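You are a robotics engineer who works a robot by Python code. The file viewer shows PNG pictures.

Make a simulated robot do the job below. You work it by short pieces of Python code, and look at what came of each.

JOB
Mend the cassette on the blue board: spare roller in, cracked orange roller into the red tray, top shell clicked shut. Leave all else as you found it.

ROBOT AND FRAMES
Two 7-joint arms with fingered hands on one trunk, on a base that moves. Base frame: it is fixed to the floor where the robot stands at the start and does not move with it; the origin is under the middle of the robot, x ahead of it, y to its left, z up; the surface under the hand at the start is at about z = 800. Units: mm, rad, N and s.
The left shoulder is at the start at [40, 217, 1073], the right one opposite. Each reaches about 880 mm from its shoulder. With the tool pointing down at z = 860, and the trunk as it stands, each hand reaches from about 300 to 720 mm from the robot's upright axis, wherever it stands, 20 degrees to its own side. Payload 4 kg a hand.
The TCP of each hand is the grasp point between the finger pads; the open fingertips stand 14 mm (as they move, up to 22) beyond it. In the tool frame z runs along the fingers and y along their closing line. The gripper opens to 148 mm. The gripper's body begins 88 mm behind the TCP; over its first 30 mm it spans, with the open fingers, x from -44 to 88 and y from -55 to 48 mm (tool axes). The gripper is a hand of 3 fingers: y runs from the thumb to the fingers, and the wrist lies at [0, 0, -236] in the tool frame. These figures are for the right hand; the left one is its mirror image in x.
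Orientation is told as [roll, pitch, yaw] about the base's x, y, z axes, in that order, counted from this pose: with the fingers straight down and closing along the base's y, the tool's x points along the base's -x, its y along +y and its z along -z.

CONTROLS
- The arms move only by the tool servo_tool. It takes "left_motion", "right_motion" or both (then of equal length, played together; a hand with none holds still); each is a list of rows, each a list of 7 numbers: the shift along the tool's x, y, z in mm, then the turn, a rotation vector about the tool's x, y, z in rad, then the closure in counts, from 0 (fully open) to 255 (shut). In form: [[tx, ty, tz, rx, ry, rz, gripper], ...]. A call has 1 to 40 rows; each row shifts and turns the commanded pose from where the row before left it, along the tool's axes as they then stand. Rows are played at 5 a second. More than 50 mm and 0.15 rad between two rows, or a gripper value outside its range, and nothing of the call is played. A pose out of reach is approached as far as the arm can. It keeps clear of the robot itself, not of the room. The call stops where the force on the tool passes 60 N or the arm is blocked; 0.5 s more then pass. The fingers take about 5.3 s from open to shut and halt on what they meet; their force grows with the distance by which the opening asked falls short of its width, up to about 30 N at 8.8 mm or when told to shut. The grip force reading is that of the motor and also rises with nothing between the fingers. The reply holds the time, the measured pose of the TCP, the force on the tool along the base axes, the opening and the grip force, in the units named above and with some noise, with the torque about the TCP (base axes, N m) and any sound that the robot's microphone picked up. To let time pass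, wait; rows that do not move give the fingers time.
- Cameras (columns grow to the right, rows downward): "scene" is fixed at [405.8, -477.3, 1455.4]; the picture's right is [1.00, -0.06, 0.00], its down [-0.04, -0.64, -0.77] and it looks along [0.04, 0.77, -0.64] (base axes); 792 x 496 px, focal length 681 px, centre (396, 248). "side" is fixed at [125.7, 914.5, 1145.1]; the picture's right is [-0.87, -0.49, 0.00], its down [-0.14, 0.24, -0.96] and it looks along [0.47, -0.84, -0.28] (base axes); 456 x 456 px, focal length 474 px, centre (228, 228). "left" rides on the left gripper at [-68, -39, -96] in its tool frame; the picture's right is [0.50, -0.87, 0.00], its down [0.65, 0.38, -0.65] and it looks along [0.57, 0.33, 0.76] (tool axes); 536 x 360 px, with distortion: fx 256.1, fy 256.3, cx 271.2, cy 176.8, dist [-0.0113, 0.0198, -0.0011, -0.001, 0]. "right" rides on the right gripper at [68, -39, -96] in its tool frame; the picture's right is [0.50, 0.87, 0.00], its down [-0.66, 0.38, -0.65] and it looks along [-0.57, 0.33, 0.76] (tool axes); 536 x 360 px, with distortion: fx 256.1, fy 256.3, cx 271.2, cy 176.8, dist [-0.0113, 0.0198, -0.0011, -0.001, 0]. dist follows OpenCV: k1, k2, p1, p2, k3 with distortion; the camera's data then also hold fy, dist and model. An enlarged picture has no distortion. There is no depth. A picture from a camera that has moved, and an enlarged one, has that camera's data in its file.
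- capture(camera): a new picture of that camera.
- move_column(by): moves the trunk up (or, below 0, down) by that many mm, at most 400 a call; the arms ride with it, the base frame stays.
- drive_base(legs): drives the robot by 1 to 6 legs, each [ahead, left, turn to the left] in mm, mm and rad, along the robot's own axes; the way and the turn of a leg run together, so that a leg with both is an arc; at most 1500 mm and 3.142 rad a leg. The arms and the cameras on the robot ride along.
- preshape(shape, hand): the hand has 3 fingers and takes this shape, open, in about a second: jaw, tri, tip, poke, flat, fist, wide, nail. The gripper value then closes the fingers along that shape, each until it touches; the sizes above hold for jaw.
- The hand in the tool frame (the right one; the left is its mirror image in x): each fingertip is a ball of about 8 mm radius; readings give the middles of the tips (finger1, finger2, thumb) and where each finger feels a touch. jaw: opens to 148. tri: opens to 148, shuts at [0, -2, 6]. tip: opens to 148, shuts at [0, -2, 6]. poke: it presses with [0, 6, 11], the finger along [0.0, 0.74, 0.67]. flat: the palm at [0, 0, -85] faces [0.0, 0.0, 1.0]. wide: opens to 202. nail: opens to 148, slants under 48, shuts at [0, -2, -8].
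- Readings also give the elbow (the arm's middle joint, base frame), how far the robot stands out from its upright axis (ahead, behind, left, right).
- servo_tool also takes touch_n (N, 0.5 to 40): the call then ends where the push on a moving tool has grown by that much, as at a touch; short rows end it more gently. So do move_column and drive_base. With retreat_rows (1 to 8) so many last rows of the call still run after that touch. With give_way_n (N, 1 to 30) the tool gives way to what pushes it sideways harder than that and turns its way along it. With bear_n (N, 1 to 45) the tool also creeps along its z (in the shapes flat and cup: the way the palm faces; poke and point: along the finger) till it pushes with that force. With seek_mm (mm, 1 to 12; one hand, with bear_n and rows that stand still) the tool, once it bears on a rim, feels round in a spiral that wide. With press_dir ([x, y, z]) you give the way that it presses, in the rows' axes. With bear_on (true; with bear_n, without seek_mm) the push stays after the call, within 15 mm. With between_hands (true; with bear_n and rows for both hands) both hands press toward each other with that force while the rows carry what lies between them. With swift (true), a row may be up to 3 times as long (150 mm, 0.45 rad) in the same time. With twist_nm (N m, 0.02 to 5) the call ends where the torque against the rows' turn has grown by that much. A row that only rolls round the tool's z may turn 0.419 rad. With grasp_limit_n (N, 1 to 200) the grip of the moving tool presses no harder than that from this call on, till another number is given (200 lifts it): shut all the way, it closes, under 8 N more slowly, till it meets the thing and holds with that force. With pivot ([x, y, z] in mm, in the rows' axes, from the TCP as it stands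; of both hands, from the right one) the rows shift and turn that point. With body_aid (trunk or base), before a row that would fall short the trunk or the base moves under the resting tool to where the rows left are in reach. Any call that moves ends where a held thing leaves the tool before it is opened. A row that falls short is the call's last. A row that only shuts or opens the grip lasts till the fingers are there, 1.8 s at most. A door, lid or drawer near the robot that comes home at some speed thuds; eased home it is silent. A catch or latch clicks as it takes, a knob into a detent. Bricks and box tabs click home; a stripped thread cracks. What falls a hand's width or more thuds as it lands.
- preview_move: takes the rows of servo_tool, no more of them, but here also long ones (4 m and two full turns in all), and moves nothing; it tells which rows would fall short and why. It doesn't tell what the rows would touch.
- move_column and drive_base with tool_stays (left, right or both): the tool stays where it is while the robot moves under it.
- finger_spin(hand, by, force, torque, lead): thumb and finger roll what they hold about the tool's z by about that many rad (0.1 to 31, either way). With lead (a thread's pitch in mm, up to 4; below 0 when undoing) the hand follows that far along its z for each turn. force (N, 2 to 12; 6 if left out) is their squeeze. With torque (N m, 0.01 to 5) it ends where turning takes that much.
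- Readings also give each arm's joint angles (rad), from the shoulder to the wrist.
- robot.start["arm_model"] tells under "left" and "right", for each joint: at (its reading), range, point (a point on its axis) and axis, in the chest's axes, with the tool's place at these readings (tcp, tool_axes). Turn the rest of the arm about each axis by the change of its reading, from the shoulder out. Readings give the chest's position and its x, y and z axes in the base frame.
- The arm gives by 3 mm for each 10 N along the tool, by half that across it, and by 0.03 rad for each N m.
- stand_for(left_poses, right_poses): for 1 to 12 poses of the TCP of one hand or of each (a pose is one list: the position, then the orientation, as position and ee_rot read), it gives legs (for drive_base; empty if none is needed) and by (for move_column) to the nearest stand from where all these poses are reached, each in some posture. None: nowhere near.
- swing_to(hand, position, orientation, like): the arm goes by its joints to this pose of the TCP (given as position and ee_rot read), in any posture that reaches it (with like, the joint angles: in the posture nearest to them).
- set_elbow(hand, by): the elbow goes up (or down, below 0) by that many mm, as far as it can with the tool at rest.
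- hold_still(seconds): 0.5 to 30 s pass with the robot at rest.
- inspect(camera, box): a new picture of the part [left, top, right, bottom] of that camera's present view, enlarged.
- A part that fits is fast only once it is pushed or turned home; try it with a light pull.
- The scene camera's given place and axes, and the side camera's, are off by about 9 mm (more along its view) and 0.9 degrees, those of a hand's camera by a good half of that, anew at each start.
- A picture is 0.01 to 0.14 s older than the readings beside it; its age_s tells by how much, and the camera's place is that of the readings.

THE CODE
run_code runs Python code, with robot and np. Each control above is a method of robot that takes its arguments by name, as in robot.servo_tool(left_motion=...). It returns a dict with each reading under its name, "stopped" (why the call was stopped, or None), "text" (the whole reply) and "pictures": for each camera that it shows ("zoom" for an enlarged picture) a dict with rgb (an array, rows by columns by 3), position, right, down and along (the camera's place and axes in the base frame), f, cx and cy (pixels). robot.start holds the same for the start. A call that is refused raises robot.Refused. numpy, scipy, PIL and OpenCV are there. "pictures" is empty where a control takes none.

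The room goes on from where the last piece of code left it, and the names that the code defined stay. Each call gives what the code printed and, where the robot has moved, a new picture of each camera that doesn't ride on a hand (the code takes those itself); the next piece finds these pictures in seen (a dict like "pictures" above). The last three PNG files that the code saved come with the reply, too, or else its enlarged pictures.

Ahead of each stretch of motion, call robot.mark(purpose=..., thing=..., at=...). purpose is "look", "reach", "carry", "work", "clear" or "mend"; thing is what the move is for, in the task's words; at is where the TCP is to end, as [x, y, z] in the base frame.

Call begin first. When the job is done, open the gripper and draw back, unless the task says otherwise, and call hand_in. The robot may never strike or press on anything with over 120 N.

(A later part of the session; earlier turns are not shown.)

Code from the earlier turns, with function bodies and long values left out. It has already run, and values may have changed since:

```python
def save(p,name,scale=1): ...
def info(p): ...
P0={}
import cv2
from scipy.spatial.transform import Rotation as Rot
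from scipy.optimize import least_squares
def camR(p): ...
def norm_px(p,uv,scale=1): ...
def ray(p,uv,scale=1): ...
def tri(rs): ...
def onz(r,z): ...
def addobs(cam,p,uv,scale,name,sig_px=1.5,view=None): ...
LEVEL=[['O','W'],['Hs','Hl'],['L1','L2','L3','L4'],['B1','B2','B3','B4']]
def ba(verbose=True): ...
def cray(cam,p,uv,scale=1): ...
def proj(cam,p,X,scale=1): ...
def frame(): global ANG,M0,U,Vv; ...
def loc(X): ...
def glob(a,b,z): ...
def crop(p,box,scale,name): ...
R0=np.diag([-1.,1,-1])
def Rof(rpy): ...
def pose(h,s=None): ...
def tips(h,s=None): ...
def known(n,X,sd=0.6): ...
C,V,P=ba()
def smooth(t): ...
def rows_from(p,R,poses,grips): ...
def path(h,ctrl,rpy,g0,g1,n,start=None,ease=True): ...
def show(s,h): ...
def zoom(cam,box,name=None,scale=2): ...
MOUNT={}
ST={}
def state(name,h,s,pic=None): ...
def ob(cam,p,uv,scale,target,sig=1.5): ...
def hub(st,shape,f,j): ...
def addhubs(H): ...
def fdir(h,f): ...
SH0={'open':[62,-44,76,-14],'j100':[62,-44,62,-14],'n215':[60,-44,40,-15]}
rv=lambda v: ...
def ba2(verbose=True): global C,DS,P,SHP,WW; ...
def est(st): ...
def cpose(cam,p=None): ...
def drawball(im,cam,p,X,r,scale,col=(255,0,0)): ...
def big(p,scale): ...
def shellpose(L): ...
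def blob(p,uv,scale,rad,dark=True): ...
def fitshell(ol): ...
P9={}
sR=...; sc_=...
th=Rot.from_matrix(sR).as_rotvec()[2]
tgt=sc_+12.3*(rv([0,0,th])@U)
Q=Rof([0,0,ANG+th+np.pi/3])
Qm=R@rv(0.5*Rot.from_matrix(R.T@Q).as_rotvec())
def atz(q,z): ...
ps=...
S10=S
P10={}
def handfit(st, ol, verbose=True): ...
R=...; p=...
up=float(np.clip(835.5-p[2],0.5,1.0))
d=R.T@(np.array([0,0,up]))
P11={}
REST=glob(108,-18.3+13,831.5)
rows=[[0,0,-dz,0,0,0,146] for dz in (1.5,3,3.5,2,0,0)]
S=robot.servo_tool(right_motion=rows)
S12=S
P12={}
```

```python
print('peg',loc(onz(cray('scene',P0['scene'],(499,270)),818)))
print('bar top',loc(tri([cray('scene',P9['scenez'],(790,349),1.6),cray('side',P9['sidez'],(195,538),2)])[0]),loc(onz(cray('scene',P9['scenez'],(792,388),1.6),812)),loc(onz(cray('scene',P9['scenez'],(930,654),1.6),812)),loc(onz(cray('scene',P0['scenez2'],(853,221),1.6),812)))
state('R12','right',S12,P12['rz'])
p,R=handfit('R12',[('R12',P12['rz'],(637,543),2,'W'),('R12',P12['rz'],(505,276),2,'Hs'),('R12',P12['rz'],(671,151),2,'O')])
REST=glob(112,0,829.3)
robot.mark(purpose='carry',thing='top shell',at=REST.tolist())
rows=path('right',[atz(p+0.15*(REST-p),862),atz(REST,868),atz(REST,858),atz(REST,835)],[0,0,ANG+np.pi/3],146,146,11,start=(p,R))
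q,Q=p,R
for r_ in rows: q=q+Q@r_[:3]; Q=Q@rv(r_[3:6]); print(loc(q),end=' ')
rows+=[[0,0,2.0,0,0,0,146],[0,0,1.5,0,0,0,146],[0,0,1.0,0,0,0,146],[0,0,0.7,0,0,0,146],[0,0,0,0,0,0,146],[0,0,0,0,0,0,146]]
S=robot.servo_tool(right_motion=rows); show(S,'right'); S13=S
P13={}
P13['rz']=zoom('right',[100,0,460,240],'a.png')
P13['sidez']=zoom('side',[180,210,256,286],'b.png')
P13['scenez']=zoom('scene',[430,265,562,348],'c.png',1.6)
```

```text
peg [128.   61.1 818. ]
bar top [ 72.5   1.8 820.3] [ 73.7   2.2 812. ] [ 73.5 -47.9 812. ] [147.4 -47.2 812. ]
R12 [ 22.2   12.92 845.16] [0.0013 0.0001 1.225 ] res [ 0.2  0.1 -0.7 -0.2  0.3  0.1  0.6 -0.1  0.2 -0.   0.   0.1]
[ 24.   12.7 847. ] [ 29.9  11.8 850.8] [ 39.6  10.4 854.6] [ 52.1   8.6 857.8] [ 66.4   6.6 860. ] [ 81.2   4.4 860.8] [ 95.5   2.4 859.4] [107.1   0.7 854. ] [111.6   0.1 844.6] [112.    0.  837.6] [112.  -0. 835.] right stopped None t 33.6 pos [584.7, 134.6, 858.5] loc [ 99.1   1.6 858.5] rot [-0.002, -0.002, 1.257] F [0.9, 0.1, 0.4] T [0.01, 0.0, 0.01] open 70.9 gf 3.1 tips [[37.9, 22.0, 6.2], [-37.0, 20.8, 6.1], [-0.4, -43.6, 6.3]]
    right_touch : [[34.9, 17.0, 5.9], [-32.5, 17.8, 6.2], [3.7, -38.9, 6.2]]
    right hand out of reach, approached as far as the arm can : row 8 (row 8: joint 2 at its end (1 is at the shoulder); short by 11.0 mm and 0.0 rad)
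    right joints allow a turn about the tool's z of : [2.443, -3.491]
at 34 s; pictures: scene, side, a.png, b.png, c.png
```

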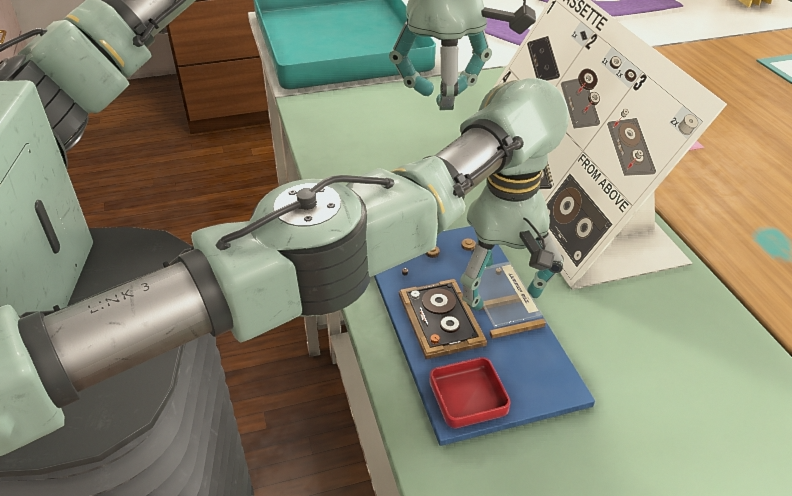

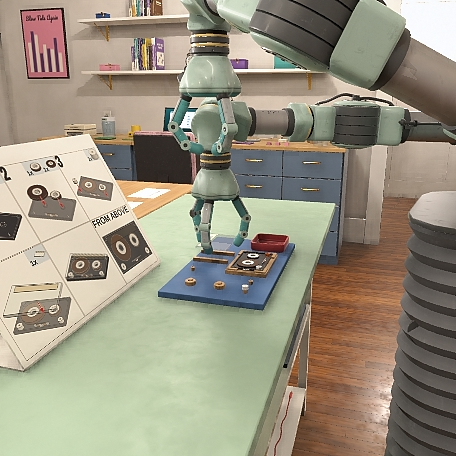

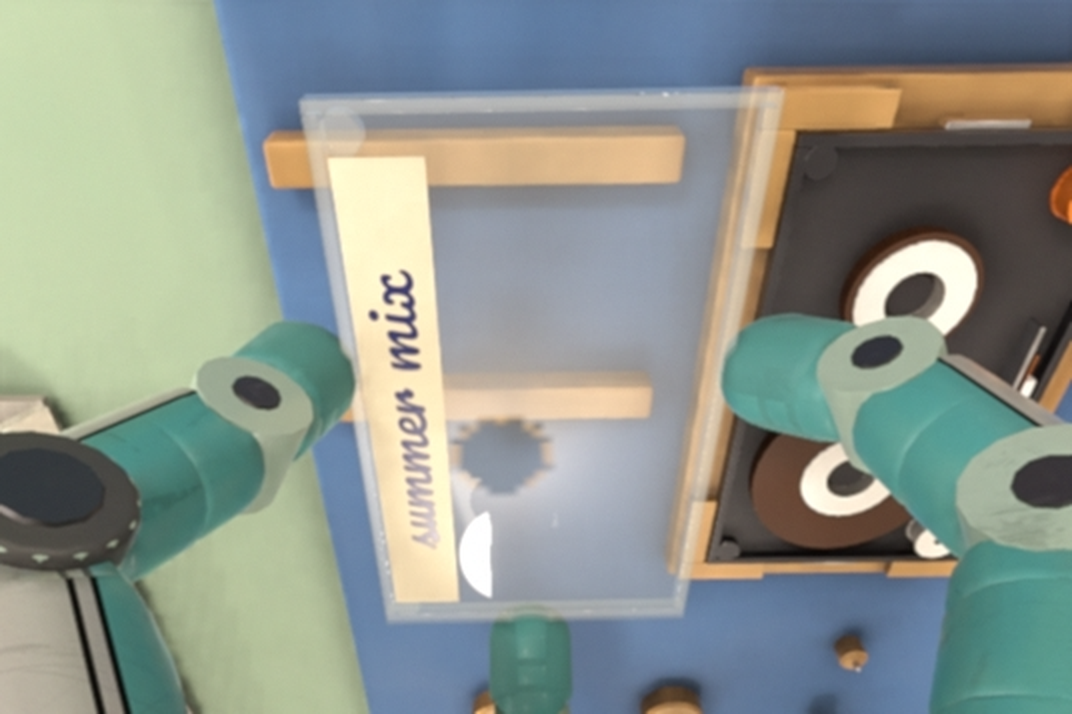

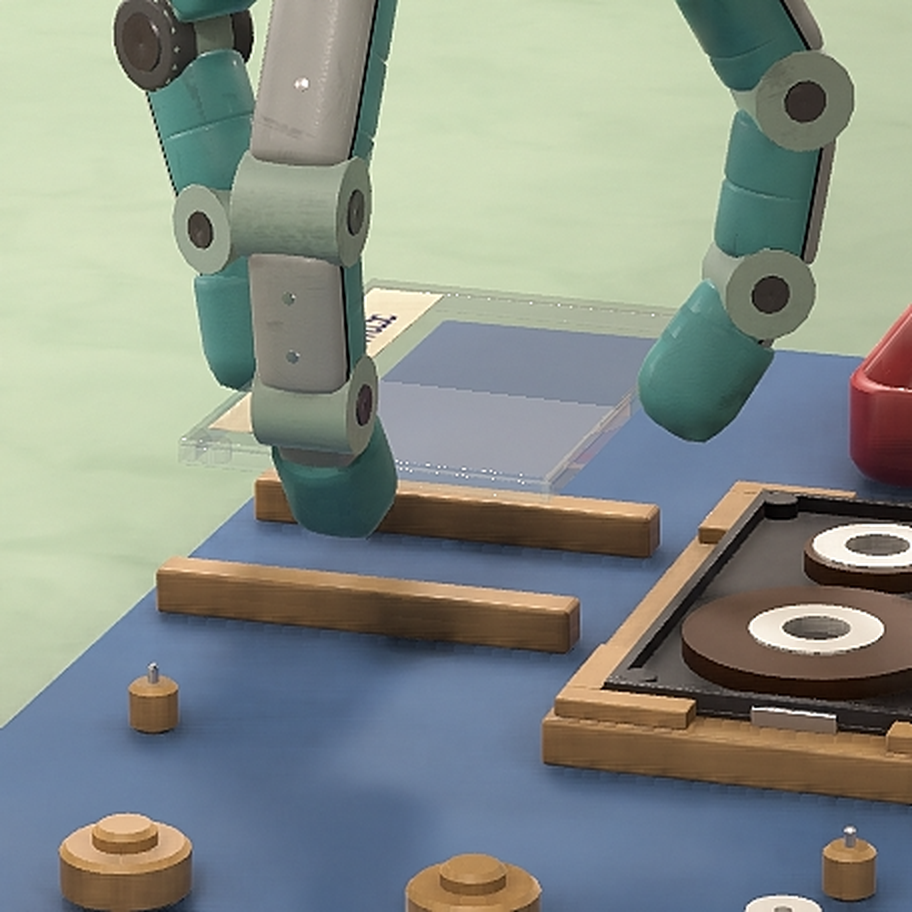

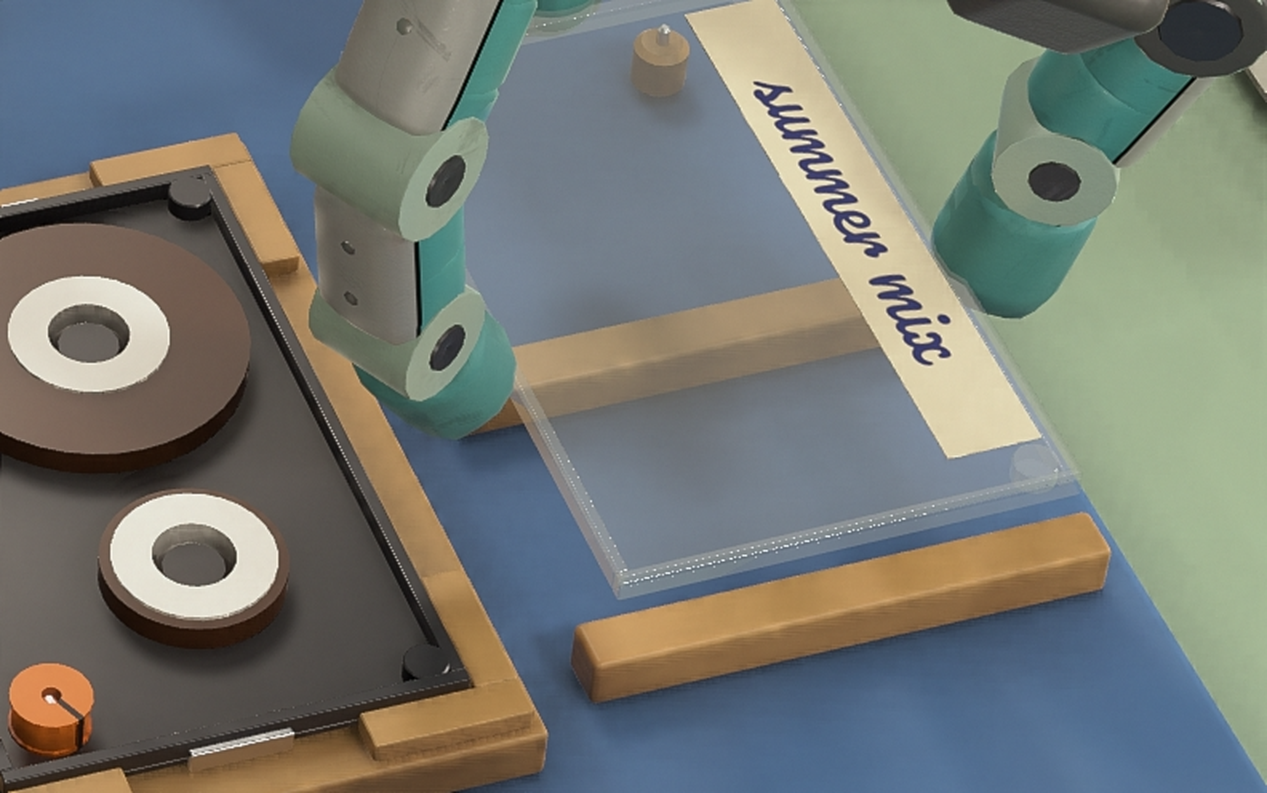

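```python
def shift(a,b,box):
    x0,y0,x1,y1=[v//2 for v in box]
    A=cv2.cvtColor(a['rgb'].astype(np.uint8),cv2.COLOR_RGB2GRAY).astype(np.float32);B=cv2.cvtColor(b['rgb'].astype(np.uint8),cv2.COLOR_RGB2GRAY).astype(np.float32)
    W=np.array([[1,0,x0],[0,1,y0]],np.float32)
    try: cc,W=cv2.findTransformECC(A[y0:y1,x0:x1],B,W,cv2.MOTION_TRANSLATION,(3,200,1e-6),None,1)
    except Exception as e: return None
    return np.round([(W[0,2]-x0)*2,(W[1,2]-y0)*2,cc],2)
def creep(pic): print('label shift (px, about 7 a mm)',shift(P12['rz'],pic,(360,262,424,345)),shift(P12['rz'],pic,(398,470,444,556)))
creep(P11['rz']);creep(P13['rz'])
print(S['right_joint angles'],S['right_elbow'])
PARK=np.array([600.,-220,850])
p,R=pose('right')
rows=path('right',[[580,60,885],[600,-150,885],PARK],[0,0,ANG+np.pi/3],146,146,15)
print(robot.preview_move(right_motion=rows)['text'])
PSI=-0.611
HO=atz(P['O'],850)
lrows=path('left',[[500,200,930],atz(HO,900),HO],[0,0,PSI],215,215,15)
print(robot.preview_move(left_motion=[[0,0,0,0,0,0,215]]*6+lrows+[[0,0,26,0,0,0,215]],right_motion=rows+[[0,0,0,0,0,0,146]]*7)['text'])
TR=glob(12,-124,835)
lrows2=lrows+rows_from(HO,Rof([0,0,PSI]),[(atz(TR,860),Rof([0,0,PSI])),(TR,Rof([0,0,PSI]))],[215,215])
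print(TR,robot.preview_move(left_motion=[[0,0,0,0,0,0,215]]*6+lrows2,right_motion=rows+[[0,0,0,0,0,0,146]]*8)['text'])
```

```text
label shift (px, about 7 a mm) [-0.04  2.12  1.  ] [0.11 0.77 0.97]
label shift (px, about 7 a mm) [-0.05  0.16  1.  ] [ 1.1  -0.62  0.99]
[1.609, -0.394, -1.548, 0.417, -2.201, 1.95, 0.489] [364.8, -49.9, 1087.6]
every row is in reach
right fingertips at the last pose, as now bent (base frame): [[565.0, -251.0, 843.0], [589.0, -180.0, 843.0], [640.0, -234.0, 843.0]]
every row is in reach
left fingertips at the last pose, as now bent (base frame): [[516.0, 71.0, 832.0], [488.0, 91.0, 832.0], [485.0, 56.0, 832.0]]
right fingertips at the last pose, as now bent (base frame): [[565.0, -251.0, 843.0], [589.0, -180.0, 843.0], [640.0, -234.0, 843.0]]
[526.91246592  -6.9668256  835.        ] every row is in reach
left fingertips at the last pose, as now bent (base frame): [[546.0, -8.0, 843.0], [518.0, 11.0, 843.0], [515.0, -23.0, 843.0]]
right fingertips at the last pose, as now bent (base frame): [[565.0, -251.0, 843.0], [589.0, -180.0, 843.0], [640.0, -234.0, 843.0]]
at 34 s; pictures: scene, side
```

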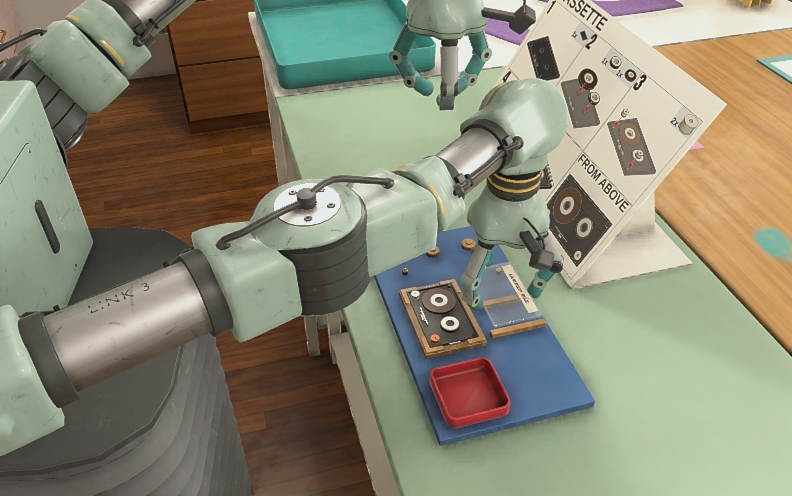

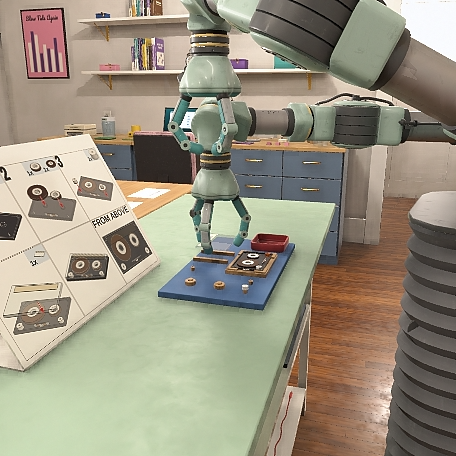

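```python
PARK=np.array([600.,-220,840])
robot.mark(purpose='carry',thing='top shell',at=PARK.tolist())
rows=path('right',[[583,70,875],[600,-150,875],PARK],[0,0,ANG+np.pi/3],146,146,15)
S=robot.servo_tool(right_motion=rows); show(S,'right'); S14=S
P14={}
P14['rz']=zoom('right',[100,0,460,240],'a.png'); creep(P14['rz'])
P14['sidez']=zoom('side',[212,215,288,291],'b.png')
P14['scenez']=zoom('scene',[380,275,512,358],'c.png',1.6)
```

```text
right stopped None t 37.7 pos [598.2, -220.9, 838.5] loc [  35.2 -348.3  838.5] rot [-0.002, -0.006, 1.267] F [0.2, -0.1, -0.5] T [0.01, -0.01, -0.01] open 71.5 gf 2.6 tips [[37.9, 22.0, 6.2], [-37.0, 20.8, 6.1], [-0.4, -43.6, 6.3]]
    right_touch : [[35.2, 16.0, 5.1], [-31.2, 16.3, 6.4], [2.6, -38.7, 6.0]]
    right joints allow a turn about the tool's z of : [2.967, -3.491]
label shift (px, about 7 a mm) [-1.92  1.28  0.99] [1.06 0.05 0.91]
at 38 s; pictures: scene, side, a.png, b.png, c.png
```

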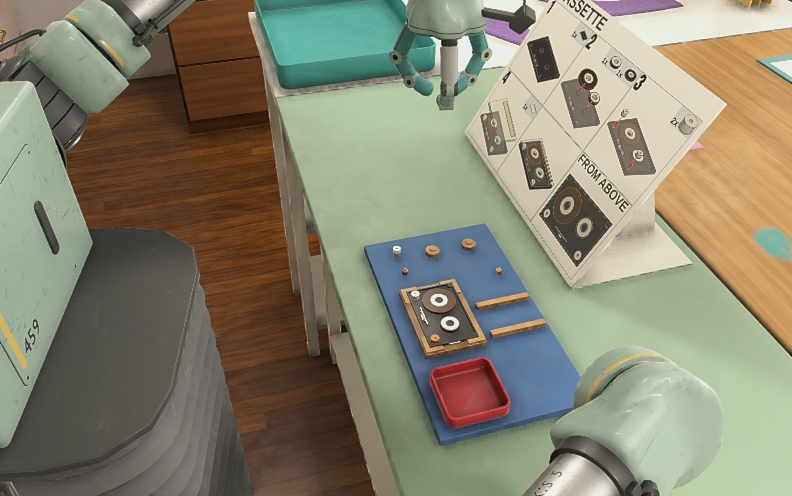

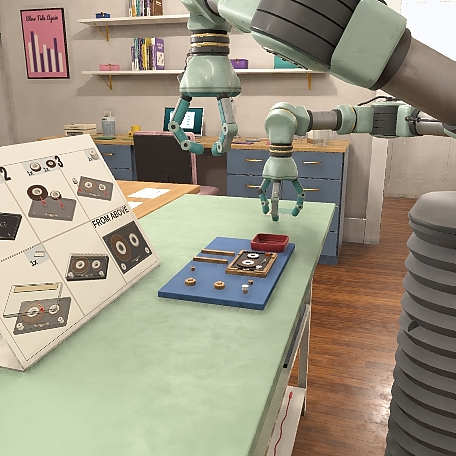

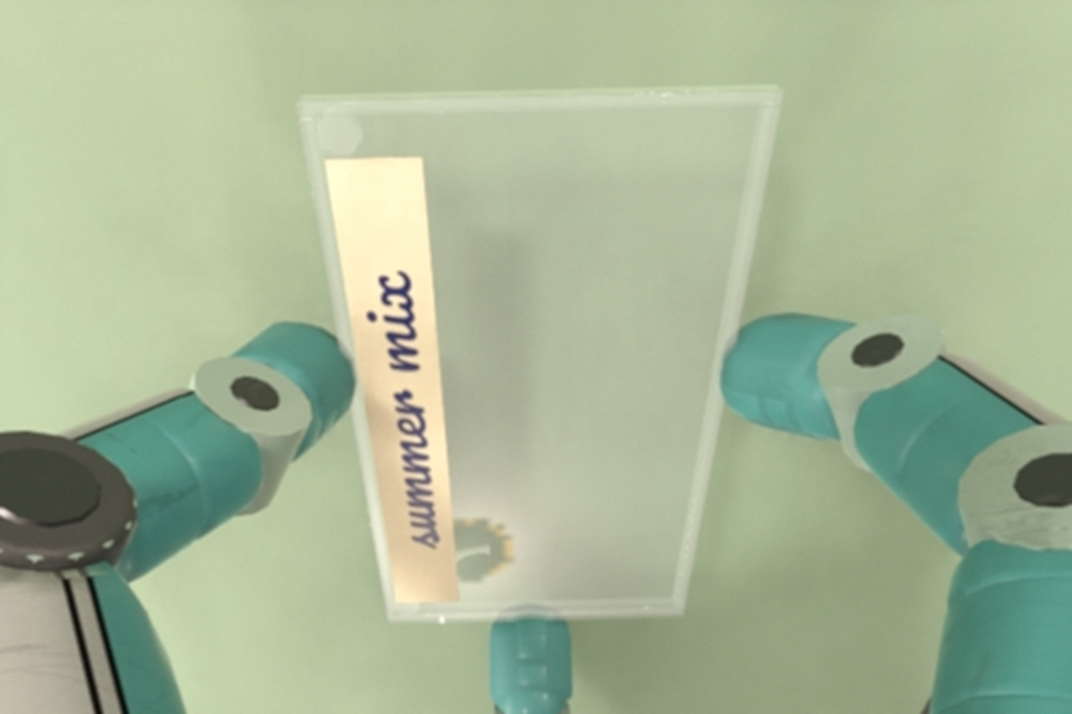

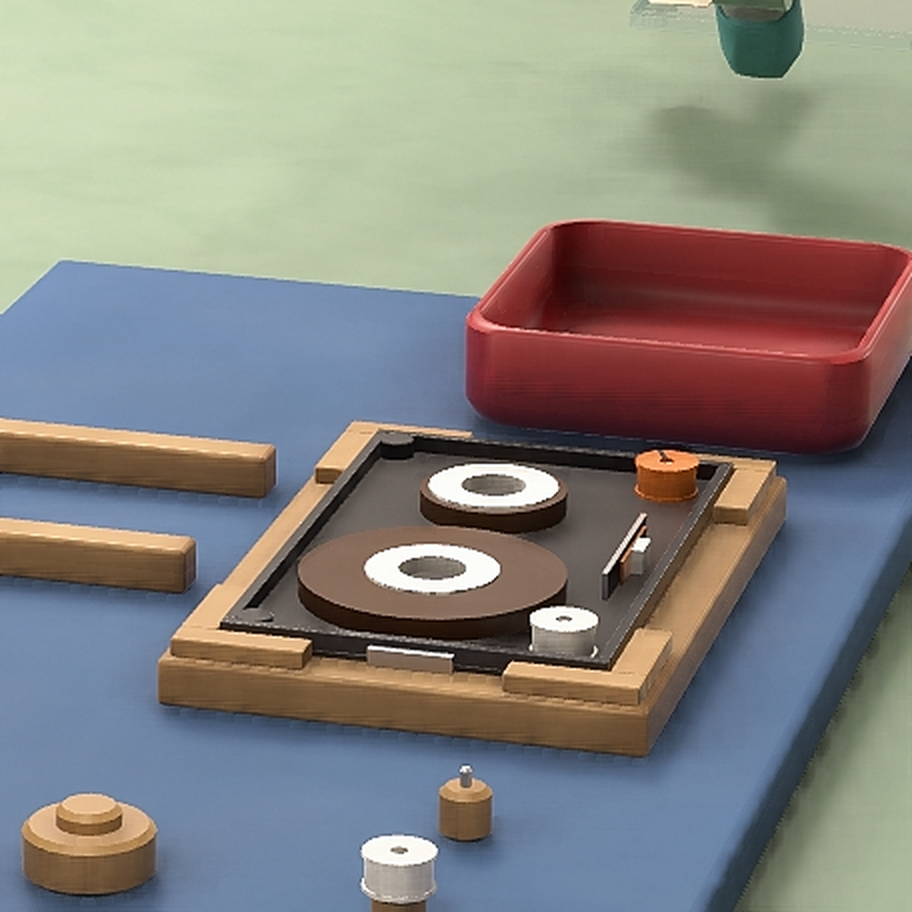

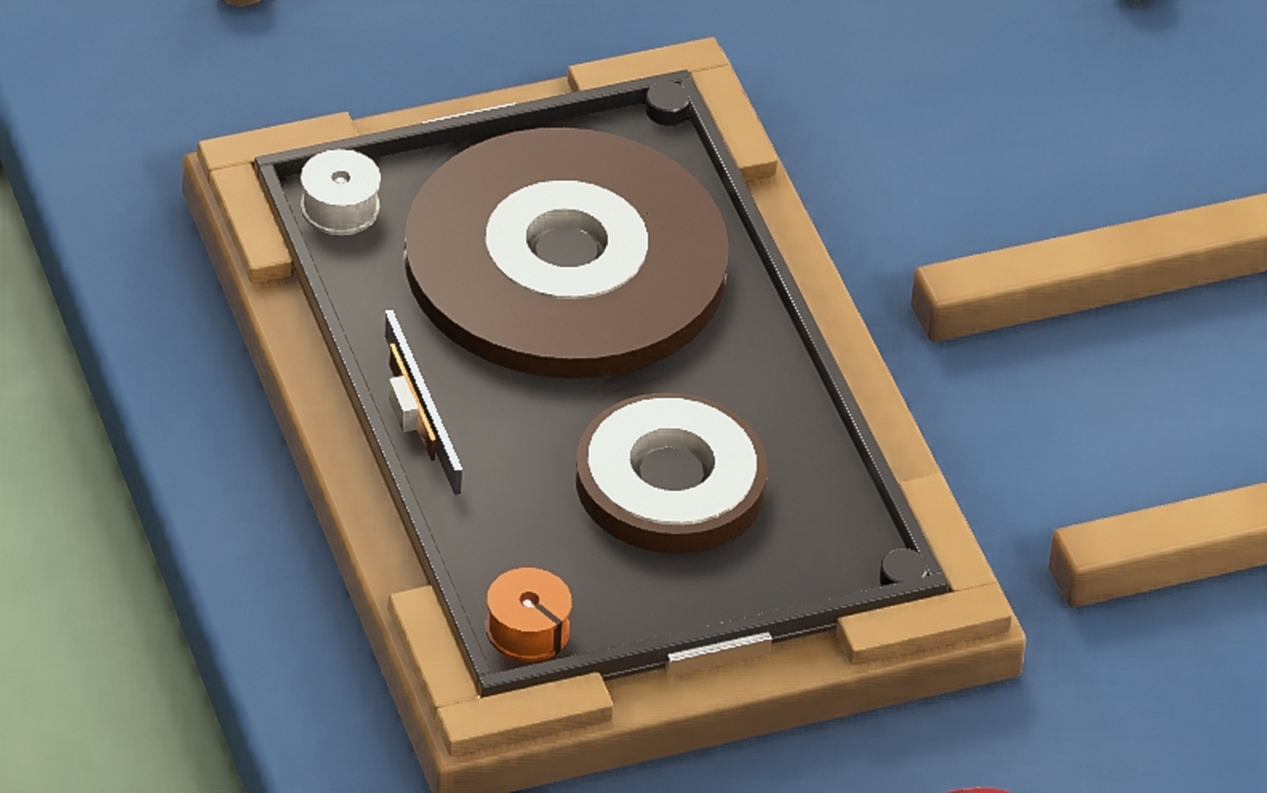

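```python
P14['scenez2']=zoom('scene',[365,228,497,311],'d.png',1.6)
for k,rad in [('S',48),('W',48),('Pin',12)]:
    uv=proj('scene',P14['scenez2'],P[k],1.6)[0]; print(k,np.round(uv,1),blob(P14['scenez2'],uv,1.6,20,True))
def topellipse(cam,pic,X,scale,rad=5.3,name=None,box=110):
    im=big(pic,scale); pts=[X+rad*np.array([np.cos(t),np.sin(t),0]) for t in np.linspace(0,2*np.pi,24)]
    return pts
HO=atz(P['O'],838)
robot.mark(purpose='reach',thing='cracked orange roller',at=atz(P['O'],825).tolist())
lrows=path('left',[[505,160,930],atz(HO,890),HO],[0,0,PSI],215,222,14)
S=robot.servo_tool(left_motion=lrows); show(S,'left'); S15=S
def look(lbox=[190,110,370,230],sbox=[232,212,308,288],cbox=[375,290,507,373]):
    Q={}
    Q['rz']=zoom('right',[100,0,460,240]); creep(Q['rz'])
    Q['lz']=zoom('left',lbox,'a.png'); Q['sidez']=zoom('side',sbox,'b.png'); Q['scenez']=zoom('scene',cbox,'c.png',1.6)
    Q['left']=robot.capture(camera='left')['pictures']['left']
    return Q
P15=look([160,110,400,270]); print(S['right_touch'],S['right_gripper_force'])
```

```text
S [310.7 197.1] ((306.9, 194.5), array([10.5, 16.2]))
W [485.4 628.1] ((484.3, 625.4), array([ 9.7, 19.1]))
Pin [387.9 388.7] None
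left stopped None t 41.5 pos [495.4, 74.3, 837.9] loc [ -1.1 -37.8 837.9] rot [0.002, 0.002, -0.609] F [-0.3, 0.8, -0.5] T [0.01, 0.0, 0.0] open 18.9 gf 0.0 tips [[-15.6, 9.0, -8.5], [14.0, 8.9, -8.4], [-0.2, -17.8, -8.2]]
    right_touch : [[35.2, 15.7, 6.2], [-30.4, 17.2, 6.7], [3.0, -38.4, 6.3]]
    left joints allow a turn about the tool's z of : [1.571, -4.887]
label shift (px, about 7 a mm) [-1.11 -2.    1.  ] [ 0.85 -1.98  0.92]
[[35.2, 15.7, 6.2], [-30.4, 17.2, 6.7], [3.0, -38.4, 6.3]] 2.6
at 41 s; pictures: scene, side, a.png, b.png, c.png
```

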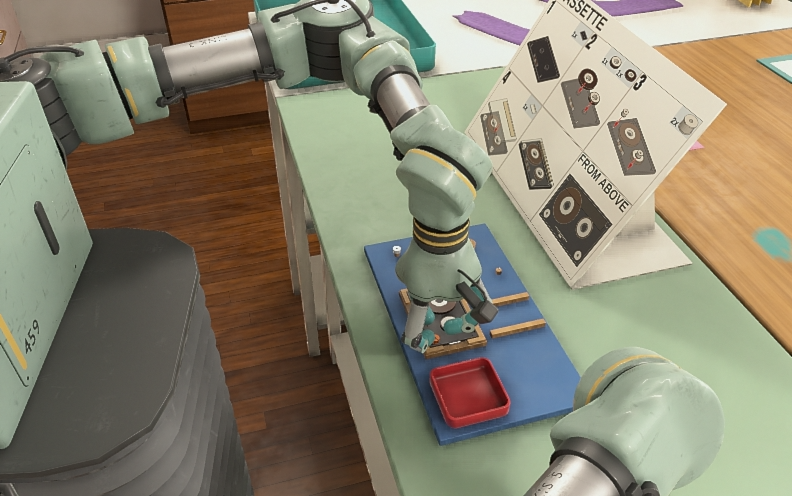

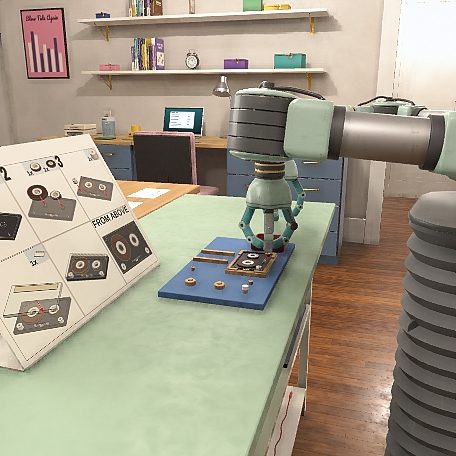

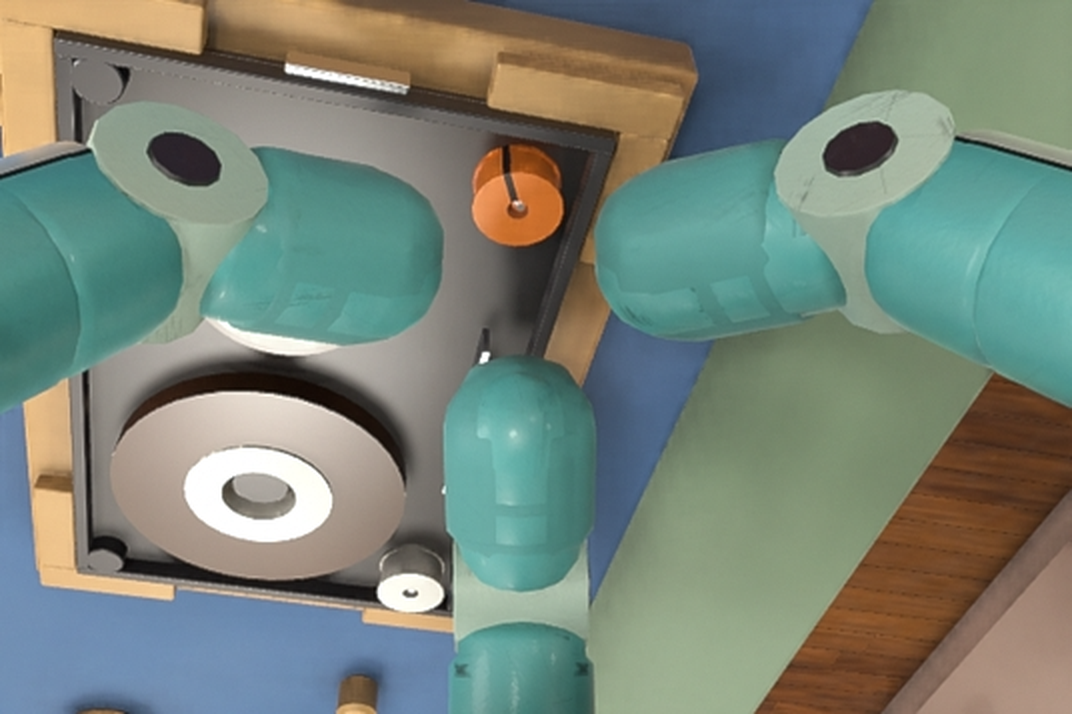

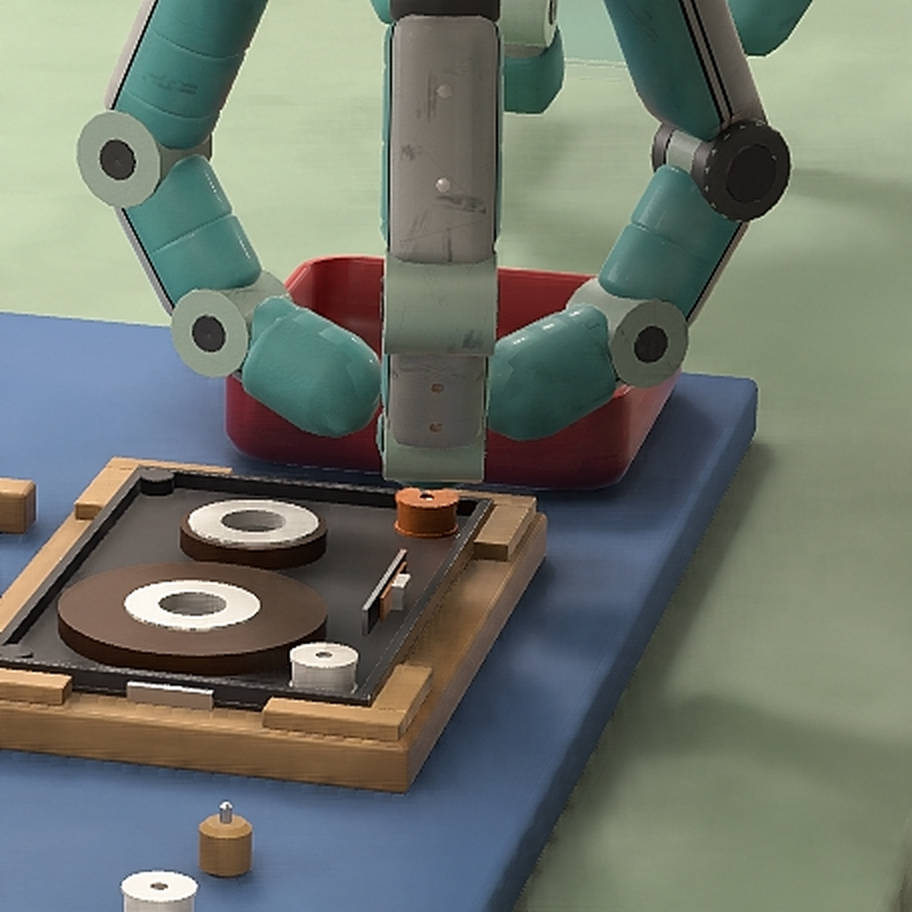

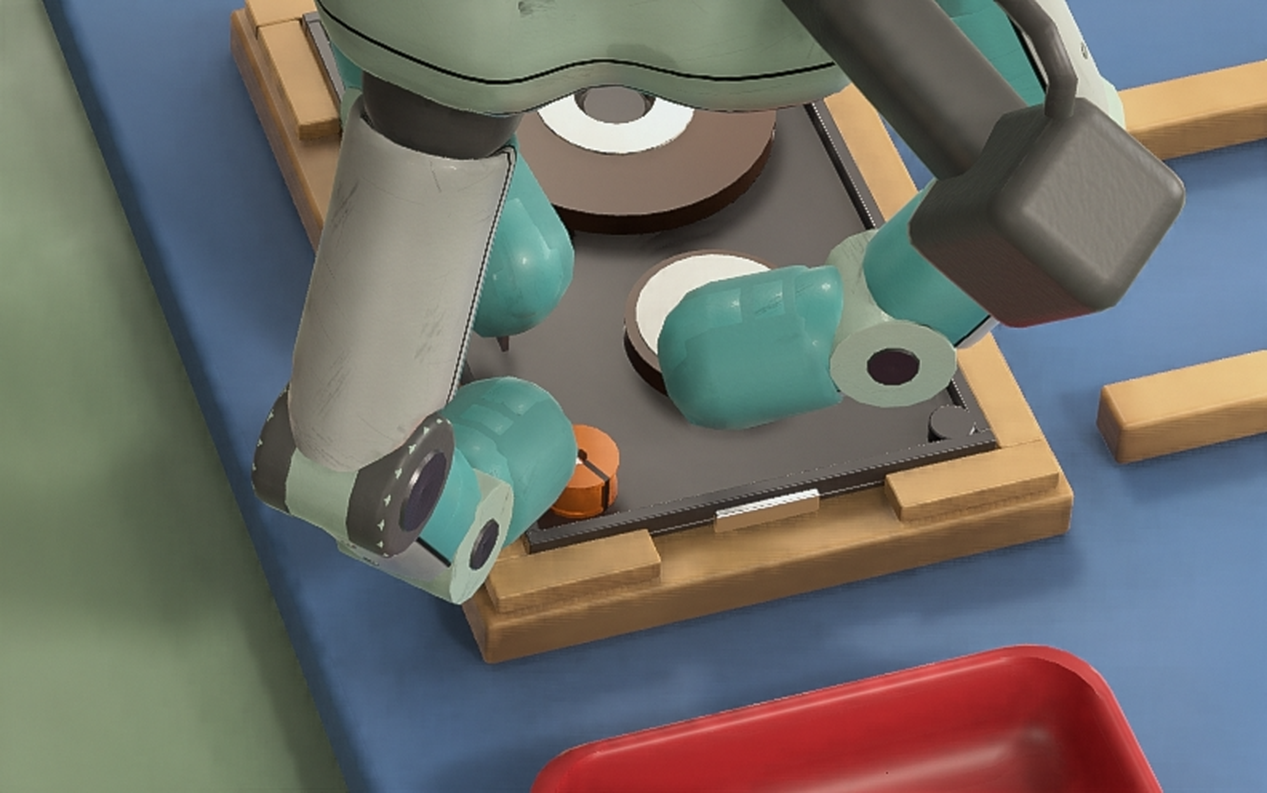

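View /workdir/runs/start0/d.png

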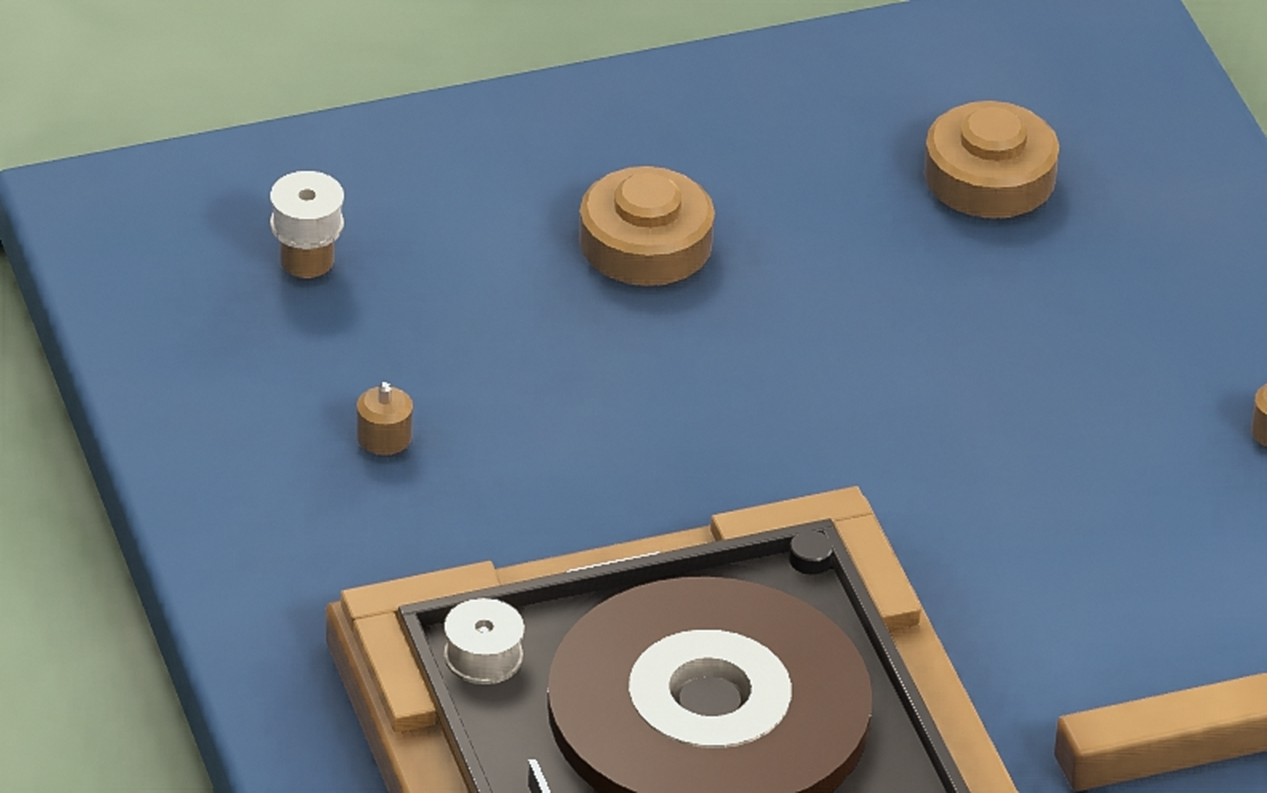

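```python
state('L15','left',S15,P15['lz'])
for k,uv in {'S':(307,194.5),'W':(484.3,626),'Pin':(385,385),'Hl':(710.5,688)}.items(): ob('scene',P14['scenez2'],uv,1.6,k,1.5 if k!='Pin' else 3)
P['O2']=P['O'].copy()
for k,a,b in [('K1',-9.4,-50),('K2',54.4,-50),('K3',54.4,50),('K4',-9.4,50)]: P[k]=glob(a,b,824.8)
LEVEL.append(['K1','K2','K3','K4']); LEVEL[0]=['O','W','O2']
for k,uv in {'O2':(529.5,599),'K1':(481,682),'K2':(950,577),'K3':(690,71),'K4':(255,159)}.items(): ob('scene',P14['scenez'],uv,1.6,k,1.5 if k=='O2' else 3)
for k,uv in {'O2':(666.5,461.5),'K1':(733,464),'K2':(378,431),'K3':(221,621),'K4':(611,659)}.items(): ob('side',P14['sidez'],uv,2,k,1.5 if k=='O2' else 3)
for k,uv in {'O2':(518,208.5),'W':(410.5,593),'Hl':(258,494)}.items(): ob('L15',P15['lz'],uv,2,k,1.5)
for k,uv in {'K1':(617,143),'K2':(53,43)}.items(): ob('L15',P15['lz'],uv,2,k,4)
SH0['n222']=[57,-43.5,38,-15]
addhubs([('side',P15['sidez'],2,'L15','n222',[(0,'m',(118,160)),(0,'d',(209,333)),(2,'d',(651,343))]),
('L15',P15['lz'],2,'L15','n222',[(0,'d',(184,159)),(2,'d',(859,149))]),
('scene',P15['scenez'],1.6,'L15','n222',[(0,'d',(893,366)),(2,'d',(485,545)),(2,'m',(424,492))])])
ba2(); p,R=est('L15'); print(loc(p),Rot.from_matrix(R@R0).as_euler('xyz'),'roller in tool',R.T@(P['O2']-p))
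from scipy.ndimage import map_coordinates,gaussian_filter
def toolcam(h): t,M=MOUNT[h]; return t+M@C[h][:3],M@rv(C[h][3:])
def creep(pic,ref=None):
    ref=ref or P14['rz']; o,Rc=toolcam('right')
    def feat(q):
        g=cv2.cvtColor(q['rgb'].astype(np.uint8),cv2.COLOR_RGB2GRAY).astype(float); return gaussian_filter(g,0.8)-gaussian_filter(g,3)
    A,B=feat(ref),feat(pic); m=np.zeros(A.shape,np.uint8)
    cv2.fillPoly(m,[(np.array([(292,88),(790,78),(692,625),(382,628)])/2).astype(np.int32)],1)
    for c_,r_ in [((305,378),62),((775,372),66),((530,645),52),((480,545),42)]: cv2.circle(m,(c_[0]//2,c_[1]//2),r_//2,0,-1)
    vv,uu=np.nonzero((m>0)&(np.hypot(*np.gradient(A))>0.8))
    d=np.c_[(uu-ref['cx'])/ref['f'],(vv-ref['cy'])/ref['f'],np.ones(len(uu))]@Rc.T; X=o+d*((4.7-o[2])/d[:,2:])
    def res(x):
        q=(X@rv(x[3:6]).T+x[:3]-o)@Rc; u=q[:,0]/q[:,2]*pic['f']+pic['cx']; v=q[:,1]/q[:,2]*pic['f']+pic['cy']
        return map_coordinates(B,[v,u],order=1)*(1+x[6])-A[vv,uu]
    s=least_squares(res,np.zeros(7),x_scale=[1,1,1,.01,.01,.01,.1],loss='soft_l1',f_scale=2,diff_step=None); x=s.x
    cs=np.array([[35,17,6],[-31.5,17.5,6],[3,-39,6.]])
    print('shell moved in hand: xyz',np.round(x[:3],2),'down at the 3 tips',np.round((cs@rv(x[3:6]).T+x[:3]-cs)[:,2],2),'yaw',round(x[5],4))
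for q in (P11,P12,P13,P15): creep(q['rz'])
```

```text
scene [ 3.8 -2.6 -5.2] [-1.43  0.53  0.17] sd [1.5 2.  1.3]
side [ 1.4 -1.2 -9.7] [-0.14  0.4   0.09] sd [1.  1.1 1.4]
left [-2.5 -1.6 -4.3] [0.05 0.01 0.66] sd [0.3 0.3 0.4]
right [ -4.9   0.9 -12.1] [0.27 0.05 0.39] sd [0.3 0.3 0.3]
L0 [ 0.47 -0.15 -0.05] [-0.0019  0.0003  0.0009]
L1 [-0.5   0.12 -0.38] [ 0.0002 -0.0005  0.0004]
L15 [ 0.3  -0.24  0.18] [ 0.0026 -0.0007  0.0009]
R0 [-0.24 -0.2  -0.59] [-0.0005  0.0011 -0.0006]
R1 [-0.25  0.25  0.3 ] [ 0.0001  0.0008 -0.0004]
R10 [ 0.  0. -0.] [-0.  0.  0.]
R12 [-0.  0.  0.] [0. 0. 0.]
R2 [ 0.43 -0.15  0.6 ] [-0.0004 -0.0015 -0.0003]
R3 [-1.   -0.99  0.28] [ 0.0008  0.0007 -0.0006]
R4 [ 0.43  0.38 -0.16] [-0.0007  0.0004 -0.0017]
R5 [ 0.22  0.84 -0.65] [-0.0003 -0.0007  0.001 ]
R8 [-0.1   0.05  0.35] [-0.      0.0006  0.0012]
B1 [672.2 -20.5 811.8] [1.1 1.6 0.8] [ 151.  -168.9  811.8]
B2 [598.  308.9 811.8] [2.2 2.9 0.9] [150.1 168.7 811.8]
B3 [416.5 267.2 811.8] [1.9 1.8 0.9] [-36.2 167.5 811.8]
B4 [488.7 -61.6 811.8] [1.5 1.7 0.9] [ -37.1 -169.1  811.8]
Hl [509.3 137.8 826.5] [0.2 0.3 0.4] [ 26.3  21.  826.5]
Hs [518.4  96.4 826.5] [0.2 0.3 0.4] [ 26.2 -21.4 826.5]
K1 [489.6  61.5 824.7] [0.4 0.4 0.4] [ -9.5 -49.2 824.7]
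K2 [551.7  75.4 824.7] [0.4 0.4 0.4] [ 54.2 -49.2 824.7]
K3 [530.5 171.2 824.6] [0.4 0.6 0.4] [ 54.3  49.  824.6]
K4 [468.3 157.4 824.7] [0.4 0.6 0.4] [ -9.5  49.  824.7]
L1 [535.   78.1 829.5] [0.3 0.3 0.4] [ 38.4 -42.9 829.5]
L2 [547.6  80.9 829.4] [0.3 0.3 0.4] [ 51.4 -42.9 829.4]
L3 [516.2 161.8 829.5] [0.3 0.3 0.4] [ 38.3  42.9 829.5]
L4 [528.8 165.  829.5] [0.3 0.3 0.4] [ 51.3  43.3 829.5]
O [496.8  72.7 827.4] [0.2 0.3 0.4] [ -0.  -39.8 827.4]
O2 [497.   72.9 827.3] [0.3 0.3 0.4] [  0.2 -39.7 827.3]
Pin [470.2 204.4 822.9] [0.3 0.3 0.4] [  2.6  94.5 822.9]
S [461.5 243.5 826. ] [0.3 0.4 0.4] [  2.7 134.6 826. ]
W [479.6 150.5 827.4] [0.2 0.3 0.4] [  0.   39.8 827.4]
{'a3': [64.2, -45.5, 59.7, -11.6], 'a4': [66.4, -47.9, 64.3, -13.4], 'a8': [60.3, -44.7, 52.4, -11.6], 'b3': [63.9, -45.5, 59.8, -11.8], 'j100': [65.9, -47.7, 63.7, -13.7], 'j100TR1': [66.1, -48.9, 56.3, -16.2], 'j110': [65.0, -47.3, 61.7, -13.3], 'j110T': [65.9, -47.7, 54.7, -16.0], 'n215': [58.7, -43.6, 40.3, -15.1], 'n222': [57.4, -42.7, 39.0, -14.5], 'open': [66.5, -48.0, 78.1, -16.1], 't3': [60.8, -44.3, 45.4, -15.7], 't4': [66.7, -48.7, 56.1, -16.0], 't8': [18.9, 646.3, 46.1, -15.5]} [9.0832636  8.22636717] ANG 0.21904345743947948 [488.16717332 111.5990027    0.        ]
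rms 0.648078068559983 [('side', ('tip', 'R1', 2), [0.7, 2.5]), ('side', ('hub', 'R4', 'a4', 1, 'd'), [0.3, -4.2]), ('side', ('hub', 'R5', 'j110', 1, 'd'), [-0.5, -6.0])]
[ -0.1 -37.9 838.2] [ 0.00352414  0.0015553  -0.60822797] roller in tool [-1.47379098 -1.06112853 10.80902608]
shell moved in hand: xyz [-0.54  0.1  -0.02] down at the 3 tips [-0.64 -0.1   0.7 ] yaw 0.0073
shell moved in hand: xyz [-0.17 -0.06 -0.42] down at the 3 tips [-0.93 -0.73  0.47] yaw 0.0074
shell moved in hand: xyz [-0.21  0.07  0.27] down at the 3 tips [0.2  0.08 0.58] yaw 0.0065
shell moved in hand: xyz [ 0.1  -0.21  0.02] down at the 3 tips [-0.26 -0.33  0.74] yaw 0.0036
at 41 s; pictures: none, as the robot has not moved
```

```python
p,R=est('L15'); Q=Rof([0,0,PSI]); tgt=atz(P['O2'],824.0)
ps=[(atz(tgt,z),Q) for z in (835.5,832,828.5,826,824.7,824.0,824.0,824.0)]
S=robot.servo_tool(left_motion=rows_from(p,R,ps,[222]*len(ps)),touch_n=4); show(S,'left'); S16=S
P16=look([160,110,400,270])
```

```text
left stopped None t 43.2 pos [497.3, 73.3, 824.4] loc [  0.6 -39.4 824.4] rot [-0.005, -0.004, -0.619] F [0.1, -0.9, 2.0] T [0.02, -0.04, -0.01] open 19.5 gf 0.1 tips [[-15.6, 9.0, -8.5], [16.2, 9.0, -8.6], [-0.2, -17.8, -8.2]]
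    left_mean force : [0.34, -0.74, 2.03]
    left_touch : [[-13.0, 2.9, -0.1], None, [-0.5, -13.1, 0.2]]
    right_mean force : [0.23, -0.13, 0.34]
    right_touch : [[35.5, 15.8, 5.5], [-31.0, 17.2, 5.8], [3.1, -39.0, 6.0]]
    left joints allow a turn about the tool's z of : [1.571, -4.887]
shell moved in hand: xyz [ 0.08 -0.21  0.02] down at the 3 tips [-0.3  -0.36  0.81] yaw 0.0033
at 43 s; pictures: scene, side, a.png, b.png, c.png
```

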